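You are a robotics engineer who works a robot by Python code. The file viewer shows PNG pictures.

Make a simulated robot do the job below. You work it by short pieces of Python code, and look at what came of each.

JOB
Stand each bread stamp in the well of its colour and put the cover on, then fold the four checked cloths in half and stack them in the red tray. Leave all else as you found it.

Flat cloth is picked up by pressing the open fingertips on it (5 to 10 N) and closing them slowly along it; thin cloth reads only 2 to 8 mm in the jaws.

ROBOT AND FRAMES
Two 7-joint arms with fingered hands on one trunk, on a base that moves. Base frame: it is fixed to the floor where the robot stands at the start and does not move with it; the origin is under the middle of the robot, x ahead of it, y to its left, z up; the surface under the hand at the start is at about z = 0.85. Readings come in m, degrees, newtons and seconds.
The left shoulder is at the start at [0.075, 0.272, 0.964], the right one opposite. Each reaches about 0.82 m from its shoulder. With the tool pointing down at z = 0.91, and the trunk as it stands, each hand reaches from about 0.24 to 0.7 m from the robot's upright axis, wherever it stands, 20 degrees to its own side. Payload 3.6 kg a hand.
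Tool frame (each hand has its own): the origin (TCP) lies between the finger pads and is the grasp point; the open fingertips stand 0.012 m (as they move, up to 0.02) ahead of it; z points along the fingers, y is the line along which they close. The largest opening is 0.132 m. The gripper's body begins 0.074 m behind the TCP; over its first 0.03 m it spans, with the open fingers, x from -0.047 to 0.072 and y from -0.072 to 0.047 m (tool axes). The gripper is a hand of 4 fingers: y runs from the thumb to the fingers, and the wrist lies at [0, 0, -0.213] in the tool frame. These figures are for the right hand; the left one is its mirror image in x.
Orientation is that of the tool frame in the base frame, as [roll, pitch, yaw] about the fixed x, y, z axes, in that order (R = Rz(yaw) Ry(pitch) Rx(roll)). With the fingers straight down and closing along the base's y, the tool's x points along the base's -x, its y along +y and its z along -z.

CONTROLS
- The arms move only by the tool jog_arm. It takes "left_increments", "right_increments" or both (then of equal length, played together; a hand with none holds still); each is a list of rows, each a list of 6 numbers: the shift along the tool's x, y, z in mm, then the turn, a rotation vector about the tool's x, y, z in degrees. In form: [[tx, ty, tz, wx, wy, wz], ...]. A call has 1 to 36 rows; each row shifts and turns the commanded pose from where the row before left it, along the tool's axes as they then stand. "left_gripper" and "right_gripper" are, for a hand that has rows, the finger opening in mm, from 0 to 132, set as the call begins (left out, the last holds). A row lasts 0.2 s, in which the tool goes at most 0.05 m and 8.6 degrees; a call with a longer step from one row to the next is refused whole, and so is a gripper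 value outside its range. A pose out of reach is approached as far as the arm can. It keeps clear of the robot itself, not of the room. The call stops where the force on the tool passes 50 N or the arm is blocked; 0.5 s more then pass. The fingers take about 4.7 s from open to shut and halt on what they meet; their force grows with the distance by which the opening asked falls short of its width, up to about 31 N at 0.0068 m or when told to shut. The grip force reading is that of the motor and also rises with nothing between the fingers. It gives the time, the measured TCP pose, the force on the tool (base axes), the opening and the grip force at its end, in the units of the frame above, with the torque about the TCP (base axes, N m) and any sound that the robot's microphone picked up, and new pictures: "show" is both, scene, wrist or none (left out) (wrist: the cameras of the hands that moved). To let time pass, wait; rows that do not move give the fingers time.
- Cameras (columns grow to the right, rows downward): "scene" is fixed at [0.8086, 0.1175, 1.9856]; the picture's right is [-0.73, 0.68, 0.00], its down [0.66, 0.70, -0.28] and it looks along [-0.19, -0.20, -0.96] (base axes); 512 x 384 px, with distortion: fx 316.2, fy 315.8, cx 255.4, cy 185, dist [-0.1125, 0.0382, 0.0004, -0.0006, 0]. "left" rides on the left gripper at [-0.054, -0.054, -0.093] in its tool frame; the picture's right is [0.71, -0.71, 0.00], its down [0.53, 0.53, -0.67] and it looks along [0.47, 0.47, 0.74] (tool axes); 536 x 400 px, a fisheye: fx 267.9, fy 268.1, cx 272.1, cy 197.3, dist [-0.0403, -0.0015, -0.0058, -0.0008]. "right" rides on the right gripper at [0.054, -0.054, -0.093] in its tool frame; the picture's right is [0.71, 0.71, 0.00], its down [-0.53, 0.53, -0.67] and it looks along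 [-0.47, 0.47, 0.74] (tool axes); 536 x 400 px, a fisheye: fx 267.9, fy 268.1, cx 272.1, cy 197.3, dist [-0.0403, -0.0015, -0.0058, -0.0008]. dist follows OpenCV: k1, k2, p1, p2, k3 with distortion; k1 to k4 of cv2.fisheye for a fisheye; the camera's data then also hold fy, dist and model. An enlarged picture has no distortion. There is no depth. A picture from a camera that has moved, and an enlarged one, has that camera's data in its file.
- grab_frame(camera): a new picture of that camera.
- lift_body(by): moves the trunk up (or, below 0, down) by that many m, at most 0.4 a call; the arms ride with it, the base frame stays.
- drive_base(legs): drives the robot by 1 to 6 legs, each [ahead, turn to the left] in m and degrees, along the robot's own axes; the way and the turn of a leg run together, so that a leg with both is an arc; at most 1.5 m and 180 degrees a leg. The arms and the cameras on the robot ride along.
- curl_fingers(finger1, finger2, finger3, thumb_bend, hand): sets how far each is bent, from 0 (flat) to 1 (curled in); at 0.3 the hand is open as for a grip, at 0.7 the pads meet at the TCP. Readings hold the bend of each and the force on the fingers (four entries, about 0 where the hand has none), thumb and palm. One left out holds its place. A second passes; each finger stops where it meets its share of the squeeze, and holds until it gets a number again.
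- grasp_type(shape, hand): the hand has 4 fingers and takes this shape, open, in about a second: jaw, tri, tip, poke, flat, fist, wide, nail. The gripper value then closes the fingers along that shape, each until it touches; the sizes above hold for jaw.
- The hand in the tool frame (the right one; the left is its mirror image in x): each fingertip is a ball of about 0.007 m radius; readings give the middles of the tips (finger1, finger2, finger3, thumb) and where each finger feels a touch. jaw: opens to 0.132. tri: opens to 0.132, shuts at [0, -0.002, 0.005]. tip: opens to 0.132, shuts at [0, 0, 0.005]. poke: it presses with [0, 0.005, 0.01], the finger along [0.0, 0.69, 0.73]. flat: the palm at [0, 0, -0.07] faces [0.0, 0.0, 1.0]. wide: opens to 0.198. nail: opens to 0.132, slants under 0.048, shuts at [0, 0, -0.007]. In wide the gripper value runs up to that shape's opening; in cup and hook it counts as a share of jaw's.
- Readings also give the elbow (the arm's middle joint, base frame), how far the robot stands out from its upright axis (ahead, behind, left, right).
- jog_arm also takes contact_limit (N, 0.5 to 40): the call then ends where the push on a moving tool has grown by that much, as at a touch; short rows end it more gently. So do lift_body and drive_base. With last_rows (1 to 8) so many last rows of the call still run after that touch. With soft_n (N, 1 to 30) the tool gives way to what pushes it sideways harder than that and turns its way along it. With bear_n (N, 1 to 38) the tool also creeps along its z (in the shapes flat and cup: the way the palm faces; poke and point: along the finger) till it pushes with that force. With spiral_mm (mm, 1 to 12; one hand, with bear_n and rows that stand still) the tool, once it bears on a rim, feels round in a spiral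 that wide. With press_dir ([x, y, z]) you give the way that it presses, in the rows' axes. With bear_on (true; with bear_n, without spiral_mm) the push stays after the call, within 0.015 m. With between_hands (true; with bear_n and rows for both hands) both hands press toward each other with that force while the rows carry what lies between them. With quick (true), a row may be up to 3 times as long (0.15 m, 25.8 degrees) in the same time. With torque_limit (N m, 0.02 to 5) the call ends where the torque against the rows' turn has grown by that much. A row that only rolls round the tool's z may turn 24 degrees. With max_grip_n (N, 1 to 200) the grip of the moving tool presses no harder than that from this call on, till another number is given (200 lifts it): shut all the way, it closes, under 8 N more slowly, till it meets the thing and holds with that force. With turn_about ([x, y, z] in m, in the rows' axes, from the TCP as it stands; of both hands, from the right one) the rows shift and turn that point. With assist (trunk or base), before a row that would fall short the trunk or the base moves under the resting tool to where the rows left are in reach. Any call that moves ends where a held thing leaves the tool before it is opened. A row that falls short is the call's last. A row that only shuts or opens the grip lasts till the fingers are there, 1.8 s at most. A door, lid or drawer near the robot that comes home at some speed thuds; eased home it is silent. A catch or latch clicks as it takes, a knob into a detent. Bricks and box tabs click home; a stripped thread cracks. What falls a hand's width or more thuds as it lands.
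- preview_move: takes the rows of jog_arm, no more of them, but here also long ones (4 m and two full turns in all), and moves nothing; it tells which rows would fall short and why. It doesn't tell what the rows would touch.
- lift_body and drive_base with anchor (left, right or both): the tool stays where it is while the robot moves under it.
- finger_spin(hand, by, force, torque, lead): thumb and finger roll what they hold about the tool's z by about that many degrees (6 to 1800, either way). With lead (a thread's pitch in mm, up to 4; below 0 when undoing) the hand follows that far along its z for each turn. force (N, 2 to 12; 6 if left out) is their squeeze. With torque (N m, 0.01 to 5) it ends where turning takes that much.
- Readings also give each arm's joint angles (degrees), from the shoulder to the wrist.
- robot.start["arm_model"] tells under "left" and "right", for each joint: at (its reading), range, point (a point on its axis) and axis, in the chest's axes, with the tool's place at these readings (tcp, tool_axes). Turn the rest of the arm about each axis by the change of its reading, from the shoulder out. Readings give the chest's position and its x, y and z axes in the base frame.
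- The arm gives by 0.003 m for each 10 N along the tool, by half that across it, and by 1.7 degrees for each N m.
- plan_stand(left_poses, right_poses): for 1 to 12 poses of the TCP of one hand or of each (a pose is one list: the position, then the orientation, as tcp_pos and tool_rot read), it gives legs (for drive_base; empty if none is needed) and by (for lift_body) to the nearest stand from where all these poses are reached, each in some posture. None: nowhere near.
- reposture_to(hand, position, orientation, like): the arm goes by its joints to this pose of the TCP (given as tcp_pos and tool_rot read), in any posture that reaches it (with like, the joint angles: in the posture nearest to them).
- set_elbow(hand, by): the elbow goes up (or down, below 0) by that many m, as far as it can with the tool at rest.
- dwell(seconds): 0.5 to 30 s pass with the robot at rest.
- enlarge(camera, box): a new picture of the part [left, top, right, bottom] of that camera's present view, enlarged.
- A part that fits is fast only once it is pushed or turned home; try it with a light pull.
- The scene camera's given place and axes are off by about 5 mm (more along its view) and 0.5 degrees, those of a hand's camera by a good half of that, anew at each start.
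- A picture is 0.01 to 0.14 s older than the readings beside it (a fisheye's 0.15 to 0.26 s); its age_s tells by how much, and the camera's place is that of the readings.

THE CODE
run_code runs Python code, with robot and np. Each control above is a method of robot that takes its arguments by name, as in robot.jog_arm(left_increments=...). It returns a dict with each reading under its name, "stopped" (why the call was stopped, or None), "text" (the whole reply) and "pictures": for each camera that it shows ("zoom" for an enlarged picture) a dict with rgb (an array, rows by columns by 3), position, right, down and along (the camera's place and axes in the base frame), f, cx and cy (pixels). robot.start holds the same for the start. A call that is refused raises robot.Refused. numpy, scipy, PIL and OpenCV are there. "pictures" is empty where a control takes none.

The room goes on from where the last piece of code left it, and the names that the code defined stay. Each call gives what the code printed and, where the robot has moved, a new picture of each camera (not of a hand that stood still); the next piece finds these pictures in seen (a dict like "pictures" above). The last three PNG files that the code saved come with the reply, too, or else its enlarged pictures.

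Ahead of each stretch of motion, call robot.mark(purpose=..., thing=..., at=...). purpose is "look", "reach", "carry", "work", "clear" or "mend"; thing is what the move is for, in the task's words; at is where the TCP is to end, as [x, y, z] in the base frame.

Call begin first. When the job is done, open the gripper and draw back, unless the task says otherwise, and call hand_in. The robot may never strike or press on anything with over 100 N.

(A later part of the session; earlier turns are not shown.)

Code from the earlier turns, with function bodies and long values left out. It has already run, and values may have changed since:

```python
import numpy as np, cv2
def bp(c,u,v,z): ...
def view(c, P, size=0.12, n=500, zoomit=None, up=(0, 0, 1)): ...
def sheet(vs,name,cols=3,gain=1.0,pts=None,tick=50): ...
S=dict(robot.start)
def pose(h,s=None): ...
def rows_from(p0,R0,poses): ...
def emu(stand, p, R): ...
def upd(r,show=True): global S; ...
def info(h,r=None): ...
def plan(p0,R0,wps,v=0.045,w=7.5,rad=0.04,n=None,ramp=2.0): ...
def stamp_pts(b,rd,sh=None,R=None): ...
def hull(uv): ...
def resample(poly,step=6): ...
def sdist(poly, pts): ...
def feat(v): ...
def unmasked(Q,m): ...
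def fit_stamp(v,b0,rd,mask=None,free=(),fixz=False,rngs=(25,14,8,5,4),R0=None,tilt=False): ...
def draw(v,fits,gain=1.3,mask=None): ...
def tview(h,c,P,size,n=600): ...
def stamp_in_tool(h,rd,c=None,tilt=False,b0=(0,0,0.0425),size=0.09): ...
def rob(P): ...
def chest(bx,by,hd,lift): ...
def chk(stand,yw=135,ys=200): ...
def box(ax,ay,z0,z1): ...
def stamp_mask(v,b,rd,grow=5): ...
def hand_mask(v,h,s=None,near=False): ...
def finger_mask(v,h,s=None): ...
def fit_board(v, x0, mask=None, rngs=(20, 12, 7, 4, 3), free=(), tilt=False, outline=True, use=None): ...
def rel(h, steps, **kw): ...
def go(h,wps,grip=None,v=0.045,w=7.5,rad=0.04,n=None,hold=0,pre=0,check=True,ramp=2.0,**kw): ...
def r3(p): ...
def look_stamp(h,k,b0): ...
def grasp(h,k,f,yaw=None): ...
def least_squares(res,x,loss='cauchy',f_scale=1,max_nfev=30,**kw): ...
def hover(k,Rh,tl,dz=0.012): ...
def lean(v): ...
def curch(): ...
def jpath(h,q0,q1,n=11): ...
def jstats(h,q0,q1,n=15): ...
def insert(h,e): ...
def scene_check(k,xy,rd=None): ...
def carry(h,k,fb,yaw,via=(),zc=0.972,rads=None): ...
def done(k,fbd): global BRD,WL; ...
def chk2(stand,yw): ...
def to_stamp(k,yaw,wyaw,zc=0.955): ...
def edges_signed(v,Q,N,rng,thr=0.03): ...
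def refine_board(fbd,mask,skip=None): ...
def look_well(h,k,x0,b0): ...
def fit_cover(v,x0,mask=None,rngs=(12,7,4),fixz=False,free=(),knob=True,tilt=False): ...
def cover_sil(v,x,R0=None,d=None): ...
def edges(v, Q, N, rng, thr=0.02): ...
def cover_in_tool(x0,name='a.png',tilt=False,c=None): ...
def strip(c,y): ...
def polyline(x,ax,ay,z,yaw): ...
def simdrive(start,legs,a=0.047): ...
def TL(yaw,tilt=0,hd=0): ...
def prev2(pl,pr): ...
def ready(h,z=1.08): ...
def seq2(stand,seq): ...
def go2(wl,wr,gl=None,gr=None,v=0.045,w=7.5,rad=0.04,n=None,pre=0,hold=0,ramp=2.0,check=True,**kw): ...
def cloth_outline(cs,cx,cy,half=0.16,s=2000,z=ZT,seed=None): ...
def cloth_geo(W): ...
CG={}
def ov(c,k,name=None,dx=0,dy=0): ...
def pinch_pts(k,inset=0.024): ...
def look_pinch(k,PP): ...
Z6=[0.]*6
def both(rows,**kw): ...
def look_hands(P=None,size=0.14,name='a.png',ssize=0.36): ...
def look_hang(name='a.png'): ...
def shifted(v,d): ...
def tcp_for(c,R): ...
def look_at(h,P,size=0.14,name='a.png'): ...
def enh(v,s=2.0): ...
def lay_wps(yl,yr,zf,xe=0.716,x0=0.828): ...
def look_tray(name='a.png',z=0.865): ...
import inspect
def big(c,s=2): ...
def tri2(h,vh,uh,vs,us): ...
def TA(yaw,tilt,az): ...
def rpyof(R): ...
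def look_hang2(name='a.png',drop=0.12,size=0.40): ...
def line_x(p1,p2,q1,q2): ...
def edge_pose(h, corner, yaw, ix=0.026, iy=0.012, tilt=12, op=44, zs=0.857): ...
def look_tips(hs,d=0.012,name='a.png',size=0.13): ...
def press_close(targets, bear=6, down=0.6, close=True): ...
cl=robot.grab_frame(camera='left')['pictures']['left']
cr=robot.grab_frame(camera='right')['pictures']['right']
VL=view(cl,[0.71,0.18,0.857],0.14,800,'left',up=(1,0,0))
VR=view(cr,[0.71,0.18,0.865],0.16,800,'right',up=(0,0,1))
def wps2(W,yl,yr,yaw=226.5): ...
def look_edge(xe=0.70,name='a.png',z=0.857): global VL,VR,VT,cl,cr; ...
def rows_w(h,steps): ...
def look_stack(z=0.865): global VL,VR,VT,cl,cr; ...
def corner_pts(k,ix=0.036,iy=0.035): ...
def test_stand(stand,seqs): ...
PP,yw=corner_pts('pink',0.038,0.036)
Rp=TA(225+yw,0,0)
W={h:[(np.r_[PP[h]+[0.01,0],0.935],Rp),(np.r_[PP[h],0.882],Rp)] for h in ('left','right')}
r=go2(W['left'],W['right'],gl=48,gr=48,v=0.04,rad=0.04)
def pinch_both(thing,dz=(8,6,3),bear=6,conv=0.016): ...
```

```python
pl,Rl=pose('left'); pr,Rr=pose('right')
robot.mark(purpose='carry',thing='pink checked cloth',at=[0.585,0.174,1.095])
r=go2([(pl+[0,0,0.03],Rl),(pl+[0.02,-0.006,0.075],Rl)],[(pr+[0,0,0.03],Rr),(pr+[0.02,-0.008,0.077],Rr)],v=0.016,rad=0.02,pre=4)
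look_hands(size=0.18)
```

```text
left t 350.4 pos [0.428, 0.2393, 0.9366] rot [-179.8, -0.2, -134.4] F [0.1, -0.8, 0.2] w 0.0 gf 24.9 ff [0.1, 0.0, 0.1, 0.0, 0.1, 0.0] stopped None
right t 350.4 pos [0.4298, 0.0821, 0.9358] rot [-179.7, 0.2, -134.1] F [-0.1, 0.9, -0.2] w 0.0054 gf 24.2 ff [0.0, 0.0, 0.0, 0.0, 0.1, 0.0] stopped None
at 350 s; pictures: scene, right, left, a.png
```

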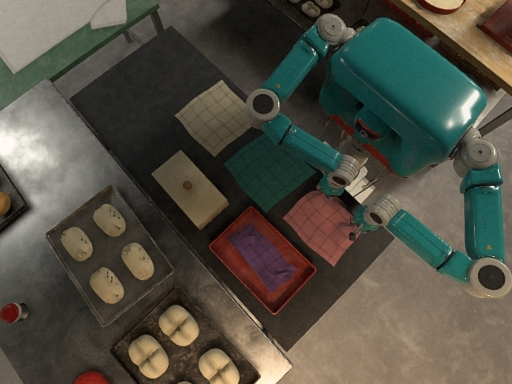

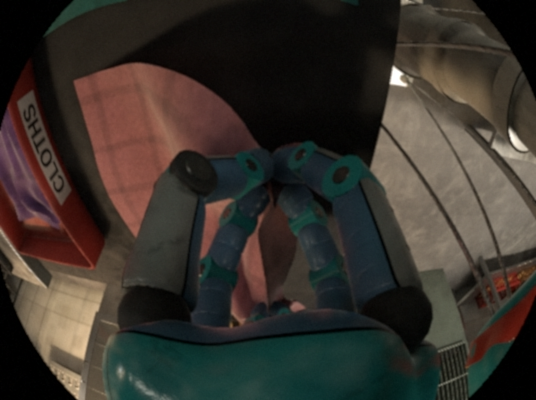

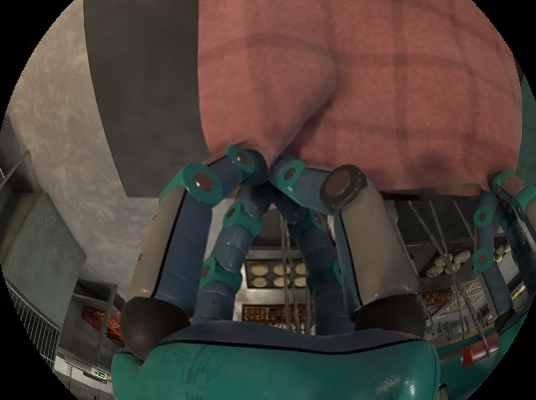

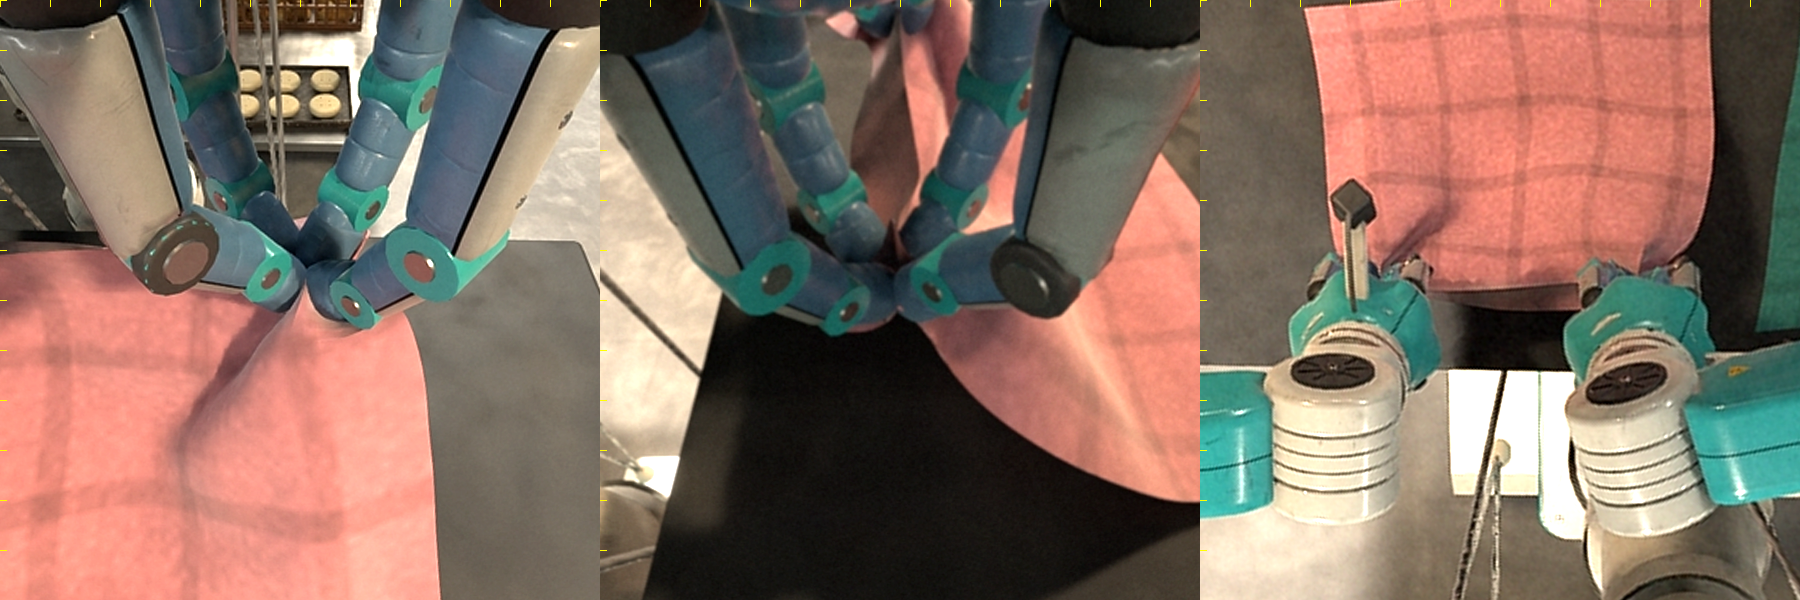

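```python
def wps3(W,ym,sp=0.157,yaw=225.5):
    wl=[([x-0.001,(y if y is not None else ym)+sp/2,z],TA(yaw,a,-10)) for x,y,z,a,b in W]
    wr=[([x+0.001,(y if y is not None else ym)-sp/2,z],TA(yaw,b,20)) for x,y,z,a,b in W]
    return wl,wr
wl,wr=wps3([(0.50,0.145,1.04,0,0),(0.565,0.105,1.105,2,3),(0.592,None,1.09,3,5)],0.089)
robot.mark(purpose='carry',thing='pink checked cloth',at=[float(x) for x in wl[-1][0]])
r=go2(wl,wr,v=0.028,rad=0.03)
VH=look_hang2()
```

```text
left t 353.3 pos [0.5912, 0.1684, 1.0895] rot [-177.6, 1.8, -134.3] F [-0.2, -0.1, 0.5] w 0.0 gf 24.9 ff [0.1, 0.1, 0.0, 0.0, 0.0, 0.0] stopped None
right t 353.3 pos [0.5932, 0.01, 1.0895] rot [-177.9, 4.5, -134.2] F [-0.9, 0.1, 0.1] w 0.0054 gf 25.4 ff [0.0, 0.0, 0.1, 0.1, 0.0, 0.0] stopped None
at 355 s; pictures: scene, right, left, a.png
```

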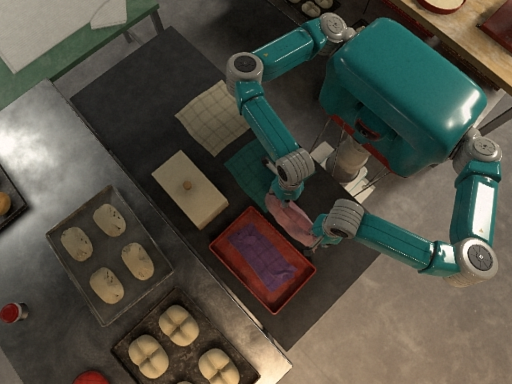

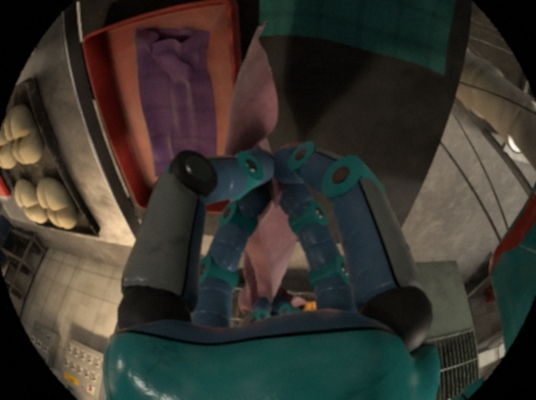

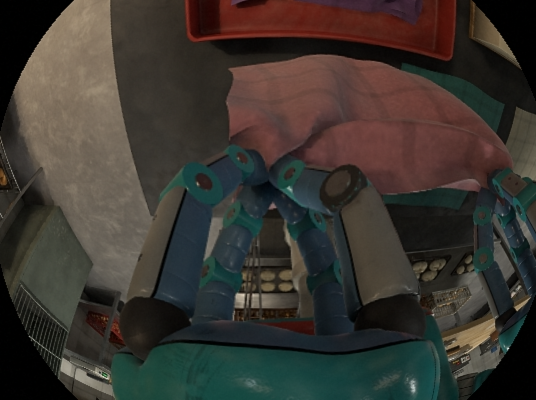

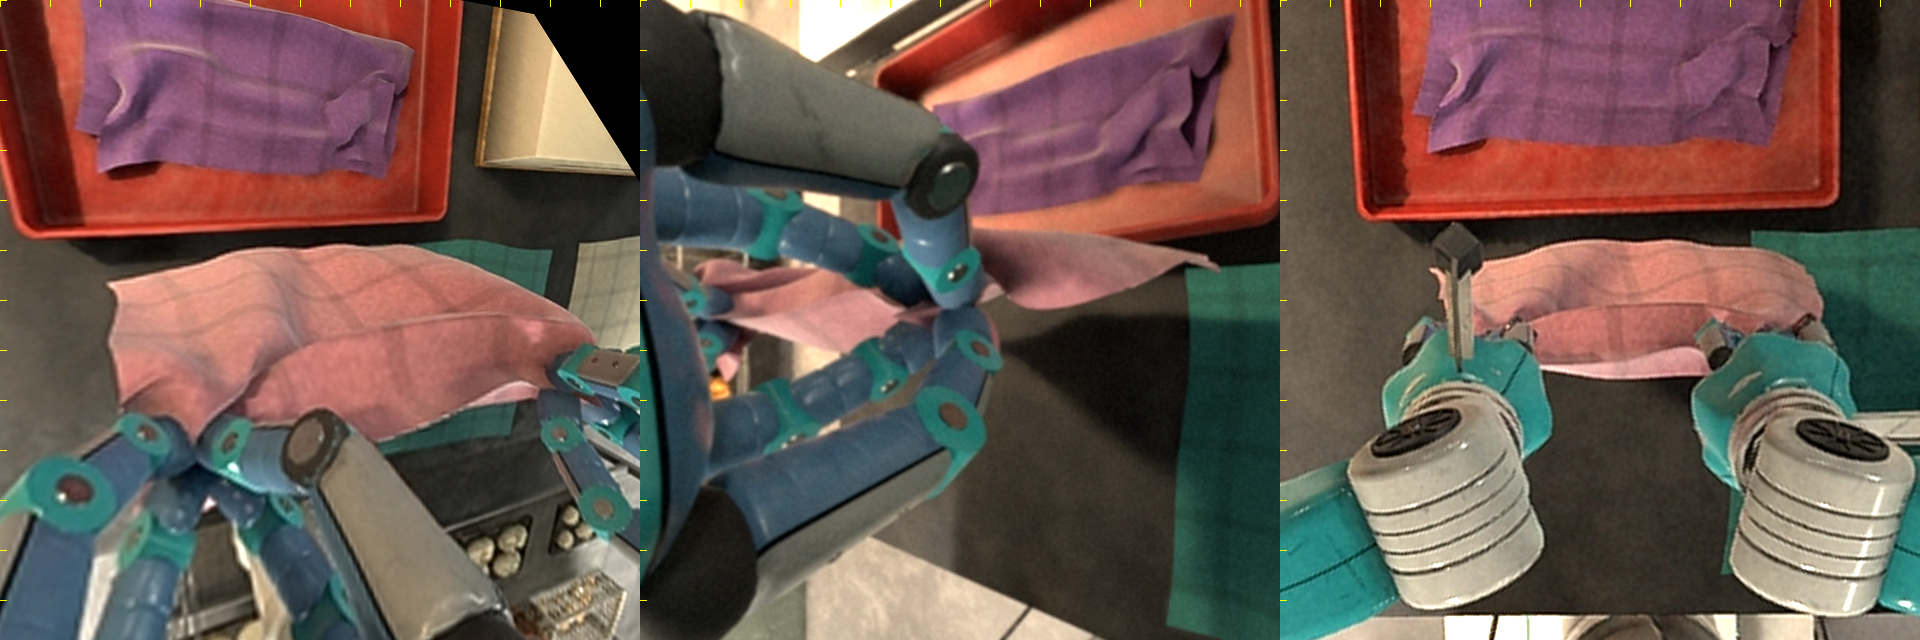

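```python
wl,wr=wps3([(0.68,None,1.017,10,14),(0.745,None,0.975,15,20),(0.780,None,0.958,17,23)],0.089,sp=0.162)
robot.mark(purpose='work',thing='pink checked cloth',at=[float(x) for x in wl[-1][0]])
r=go2(wl,wr,v=0.02,rad=0.03,hold=2)
look_edge(0.69,z=0.862)
```

```text
left t 358.6 pos [0.779, 0.17, 0.9581] rot [-165.9, 9.4, -133.3] F [0.1, -0.4, 0.1] w 0.0 gf 25.4 ff [0.0, 0.0, 0.0, 0.0, 0.0, 0.1] stopped None
right t 358.6 pos [0.7805, 0.0082, 0.9579] rot [-169.8, 20.6, -132.6] F [-0.4, -0.1, -0.3] w 0.0057 gf 25.0 ff [0.0, 0.0, 0.0, 0.1, 0.0, 0.0] stopped None
at 359 s; pictures: scene, right, left, a.png, b.png
```

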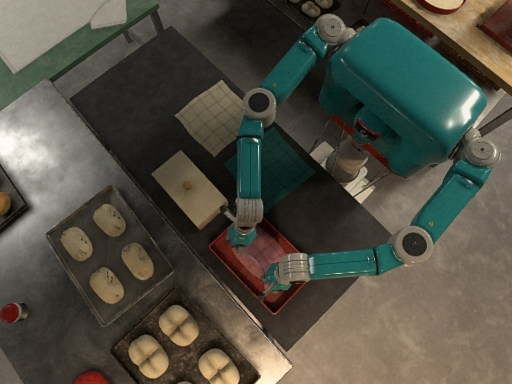

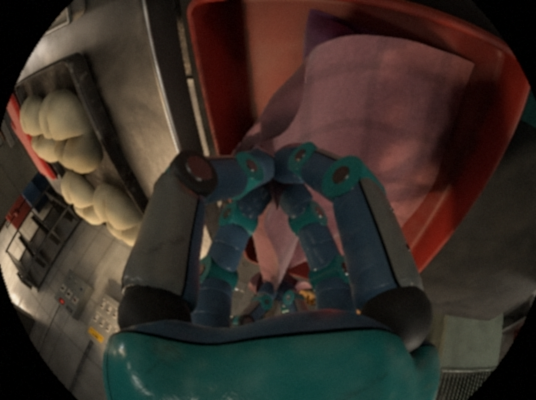

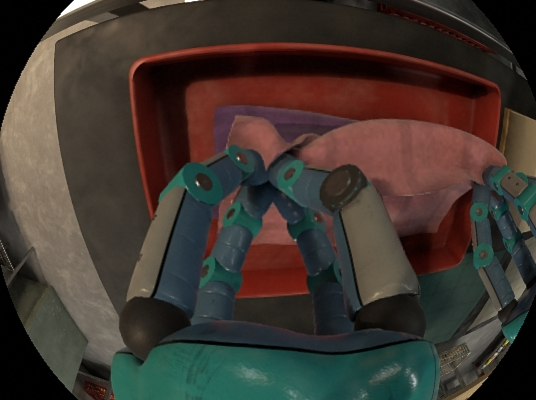

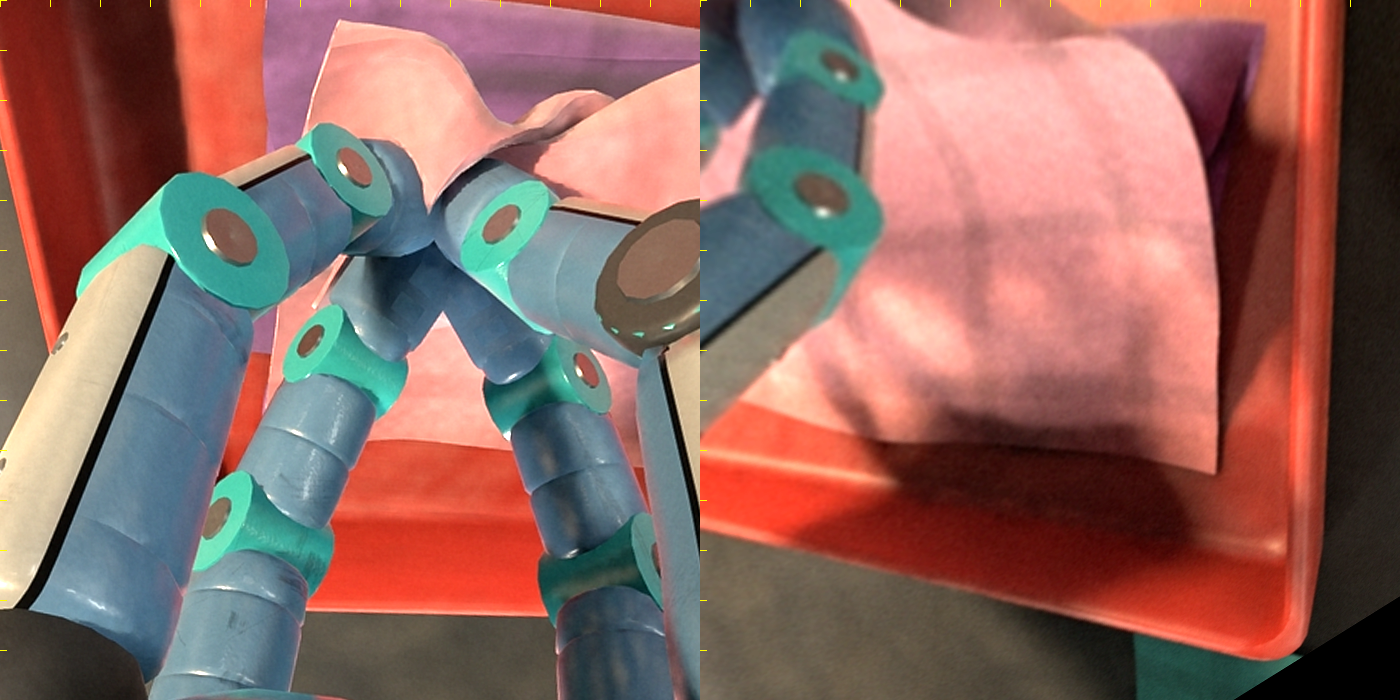

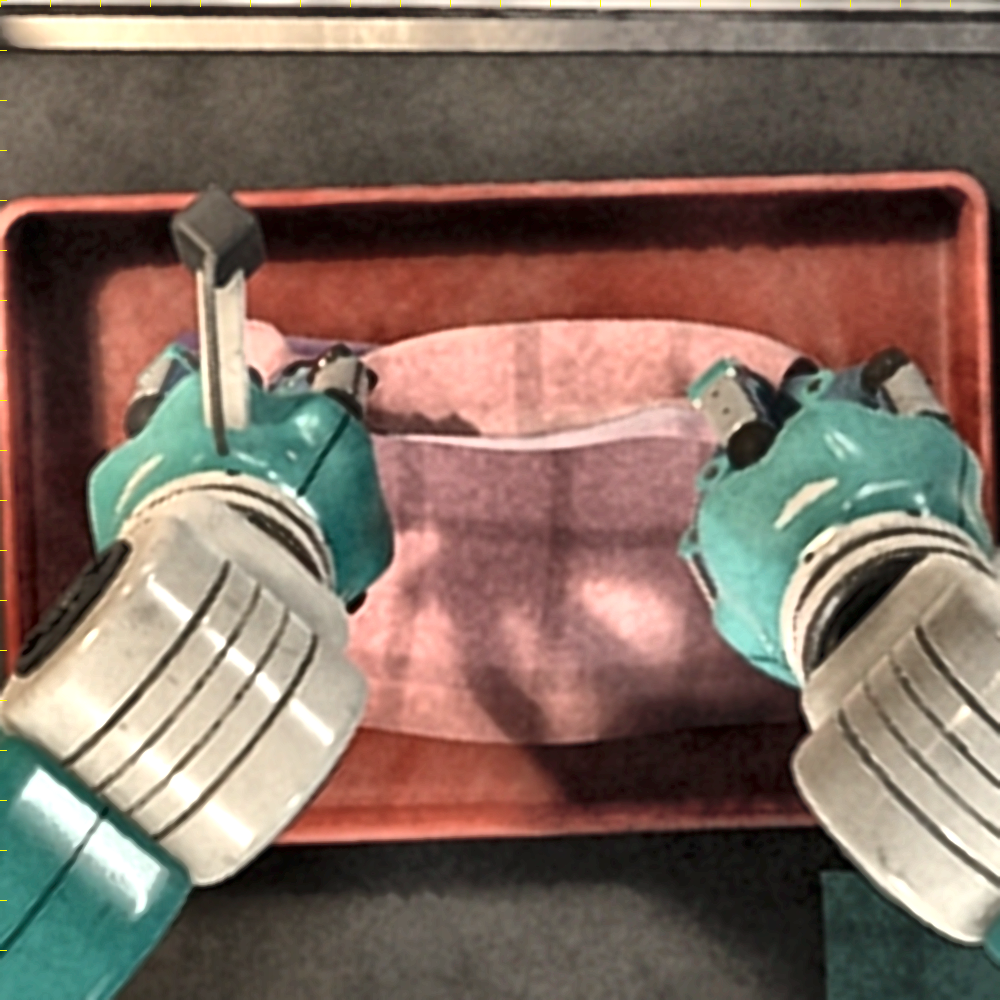

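```python
wl,wr=wps3([(0.796,None,0.958,19,25)],0.090,sp=0.164)
robot.mark(purpose='work',thing='pink checked cloth',at=[0.716,0.172,0.905])
wl2,wr2=wps3([(0.752,None,0.945,9,14),(0.716,None,0.912,0,4)],0.090,sp=0.164)
r=go2(wl+wl2,wr+wr2,v=0.012,rad=0.006,hold=2)
look_edge(0.69,z=0.865)
```

```text
left t 361.6 pos [0.715, 0.1717, 0.9118] rot [-179.7, 0.0, -134.4] F [0.1, -1.1, 0.2] w 0.0 gf 25.2 ff [0.0, 0.0, 0.1, 0.0, 0.1, 0.1] stopped None
right t 361.6 pos [0.7172, 0.0086, 0.9117] rot [-178.3, 3.5, -134.8] F [-0.1, 1.1, 0.1] w 0.0057 gf 24.6 ff [0.1, 0.1, 0.1, 0.1, 0.0, 0.0] stopped None
at 362 s; pictures: scene, right, left, a.png, b.png
```

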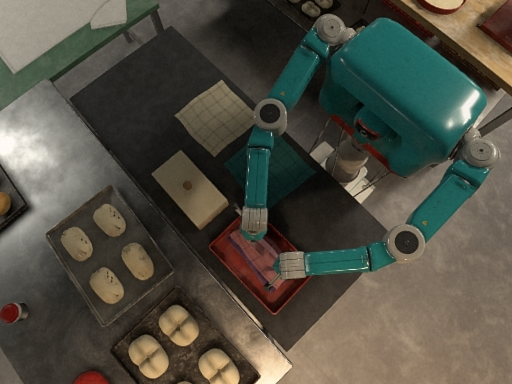

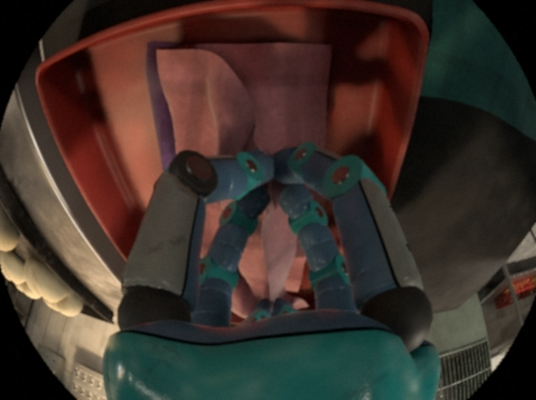

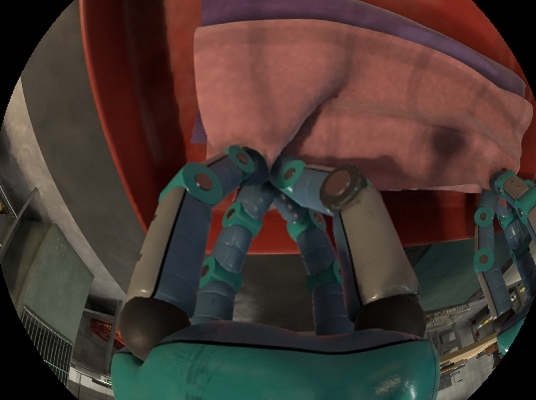

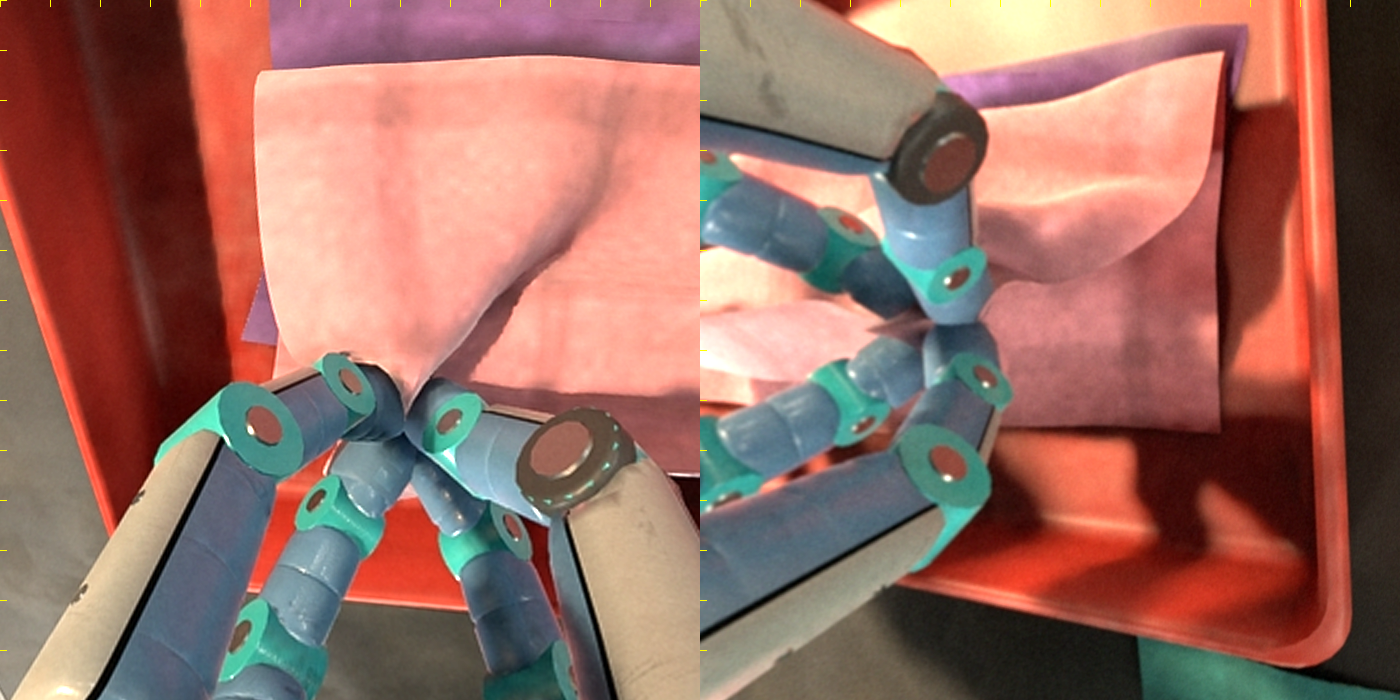

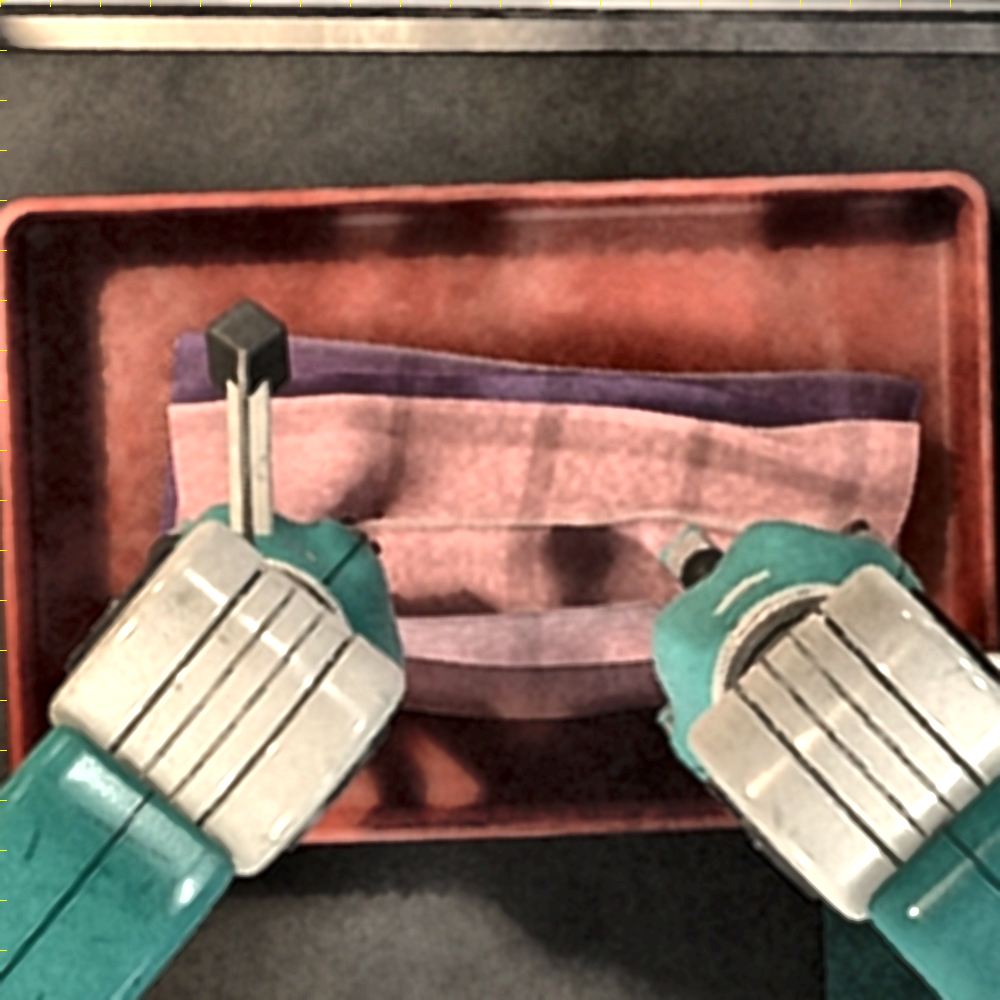

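```python
pl,_=pose('left'); pr,_=pose('right')
v1=view(cl,pr-[0,0,0.015],0.11,700,'left',up=(0,0,1)); v2=view(cr,pl-[0,0,0.015],0.12,700,'right',up=(0,0,1))
v3=view(cr,pr-[0,0,0.01],0.07,700,'right',up=(0,0,1)); v4=view(cl,pl-[0,0,0.01],0.07,700,'left',up=(0,0,1))
sheet([v1,v2,v3,v4],'a.png',cols=2,gain=1.7)
print('BR',bp(VR,1220-700,432,0.86),'left edge',bp(VL,274,380,0.862))
```

```text
BR [ 0.68900746 -0.04627592  0.86      ] left edge [0.69579158 0.21374189 0.862     ]
at 362 s; pictures: a.png
```

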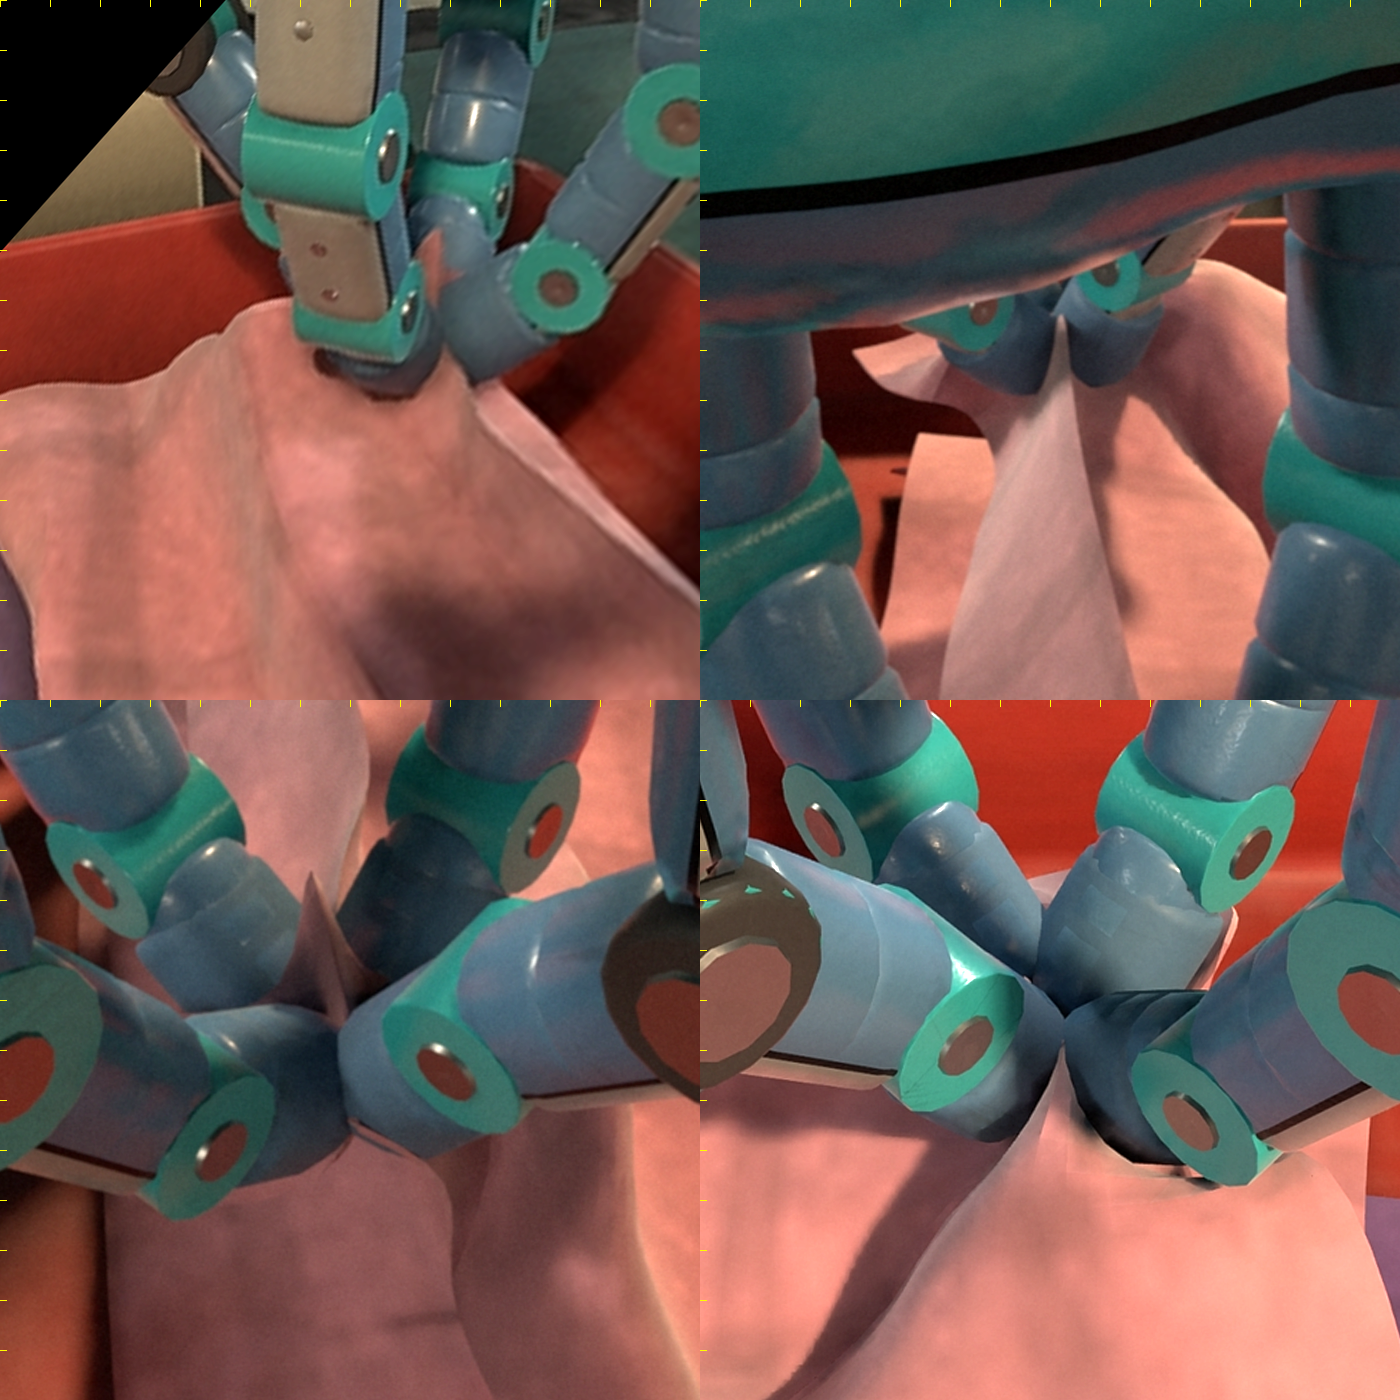

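```python
def set_and_spread(thing,tl,tr,zt,spread=0.0125,op=46,bear=2.5):
    robot.mark(purpose='work',thing=thing,at=[float(tl[0]),float(tl[1]+spread),zt])
    a={}
    for h,t in (('left',tl),('right',tr)):
        p,R=pose(h); a[h+'_increments']=rows_from(p,R,plan(p,R,[([t[0],t[1],zt+0.012],R),([t[0],t[1],zt+0.001],R)],v=0.008,rad=0.008,n=5,ramp=1))+[Z6]*2
    r=upd(robot.jog_arm(**a,bear_n=bear)); info('left'); info('right')
    r=upd(robot.jog_arm(left_increments=[Z6]+rows_w('left',[[0,spread/7,0]]*7)+[Z6],right_increments=[Z6]+rows_w('right',[[0,-spread/7,0]]*7)+[Z6],bear_n=bear,left_gripper=op,right_gripper=op)); info('left'); info('right')
set_and_spread('pink checked cloth',[0.719,0.166],[0.721,0.003],0.876)
look_edge(0.69,z=0.865)
```

```text
left t 363.5 pos [0.719, 0.1662, 0.8718] rot [-179.7, 0.1, -134.4] F [0.1, -1.4, 1.5] w 0.0 gf 24.9 ff [0.1, 0.0, 0.1, 0.0, 0.0, 0.0] stopped None
right t 363.5 pos [0.7211, 0.0029, 0.8727] rot [-178.2, 3.5, -134.7] F [-0.5, 1.0, 0.1] w 0.0057 gf 25.1 ff [0.0, 0.0, 0.1, 0.1, 0.1, 0.0] stopped None
left t 366.5 pos [0.7191, 0.1783, 0.8708] rot [-179.7, 0.0, -134.4] F [0.2, -1.1, 3.4] w 0.0462 gf 0.0 ff [0.0, 0.1, 0.0, 0.1, 0.1, 0.0] stopped None
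right t 366.5 pos [0.7213, -0.0097, 0.8701] rot [-178.3, 3.5, -134.7] F [-0.3, 1.8, 3.2] w 0.0459 gf 0.1 ff [0.1, 0.0, 0.1, 0.0, 0.1, 0.0] stopped None
at 367 s; pictures: scene, right, left, a.png, b.png
```

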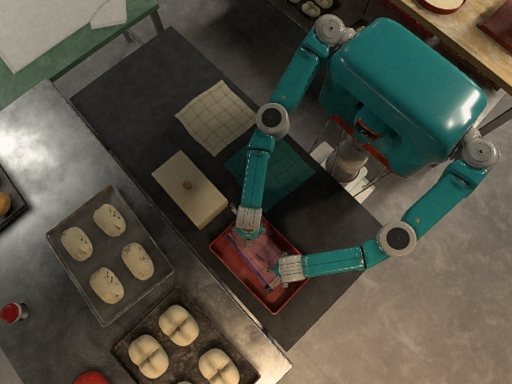

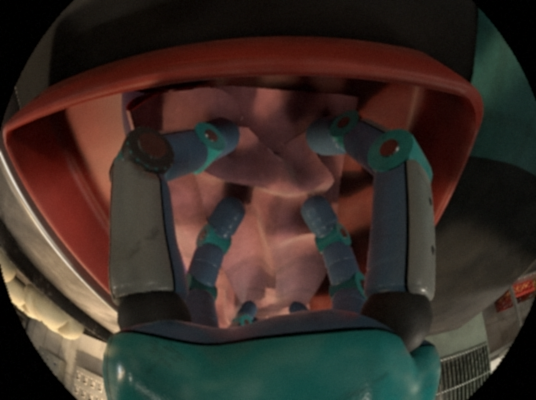

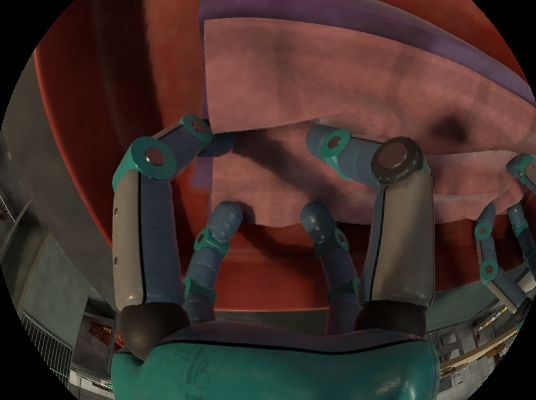

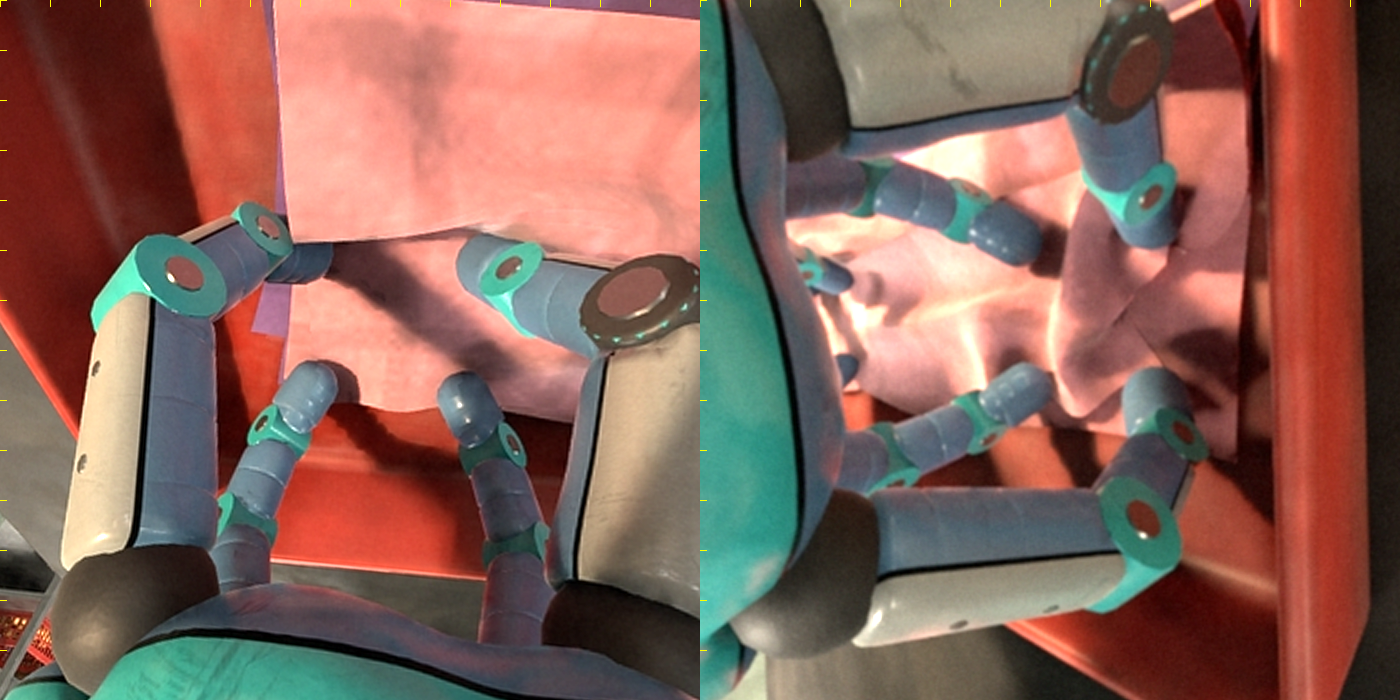

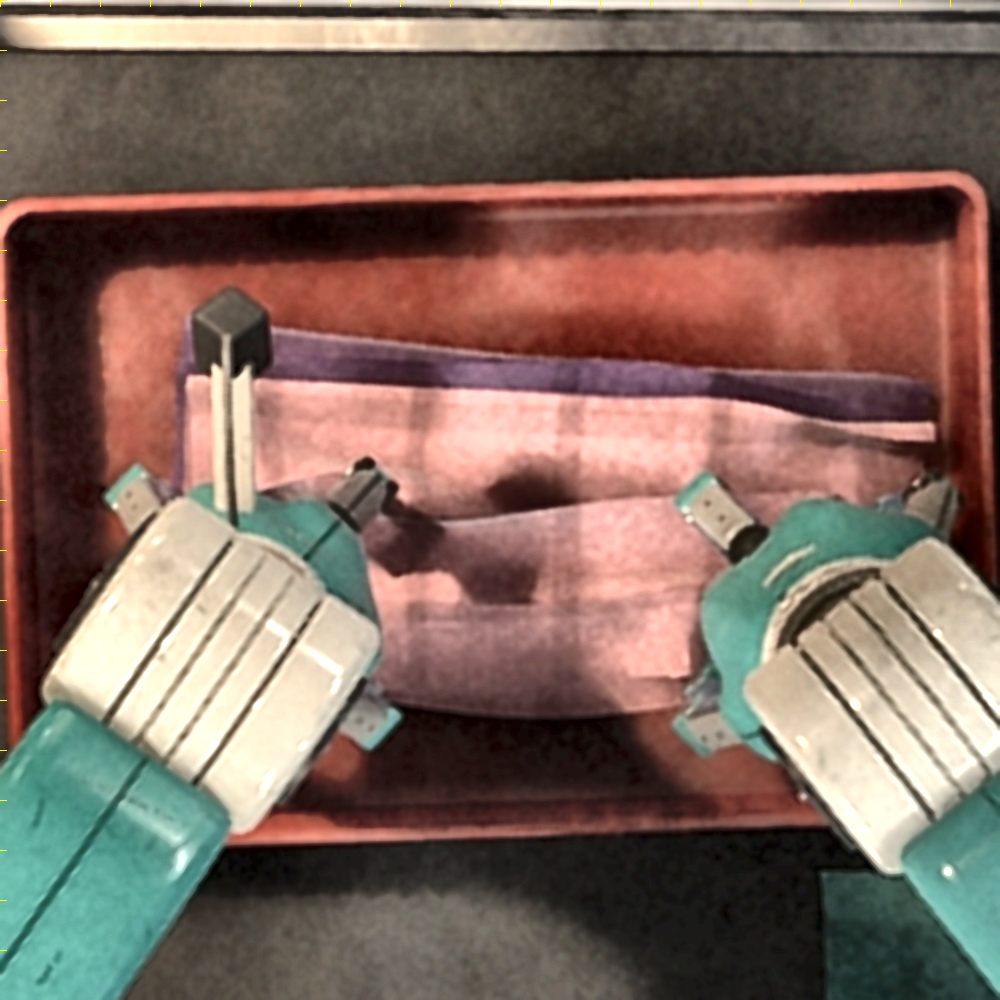

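```python
pl,Rl=pose('left'); pr,Rr=pose('right')
robot.mark(purpose='work',thing='pink checked cloth',at=[0.755,0.178,0.93])
wl=[(pl+[0.002,0,0.009],Rl),(pl+[0.036,-0.003,0.015],TA(225.5,4,-10)),(pl+[0.036,-0.003,0.04],TA(225.5,4,-10)),(pl+[-0.05,-0.02,0.095],TA(225.5,0,-10))]
wr=[(pr+[0.002,0.002,0.010],Rr),(pr+[0.036,0.005,0.018],TA(225.5,13,20)),(pr+[0.036,0.005,0.04],TA(225.5,13,20)),(pr+[-0.05,-0.02,0.095],TA(225.5,0,20))]
r=go2(wl,wr,v=0.012,rad=0.012)
look_stack(0.87)
```

```text
left t 370.7 pos [0.6693, 0.1583, 0.9645] rot [-179.9, 0.4, -134.8] F [0.0, -0.2, 0.3] w 0.0456 gf 0.0 ff [0.0, 0.1, 0.0, 0.1, 0.1, 0.1] stopped None
right t 370.7 pos [0.6713, -0.0298, 0.9635] rot [-179.7, 0.3, -134.5] F [-0.2, 0.2, -0.1] w 0.0467 gf 0.1 ff [0.0, 0.0, 0.0, 0.0, 0.1, 0.0] stopped None
at 371 s; pictures: scene, right, left, a.png, b.png
```

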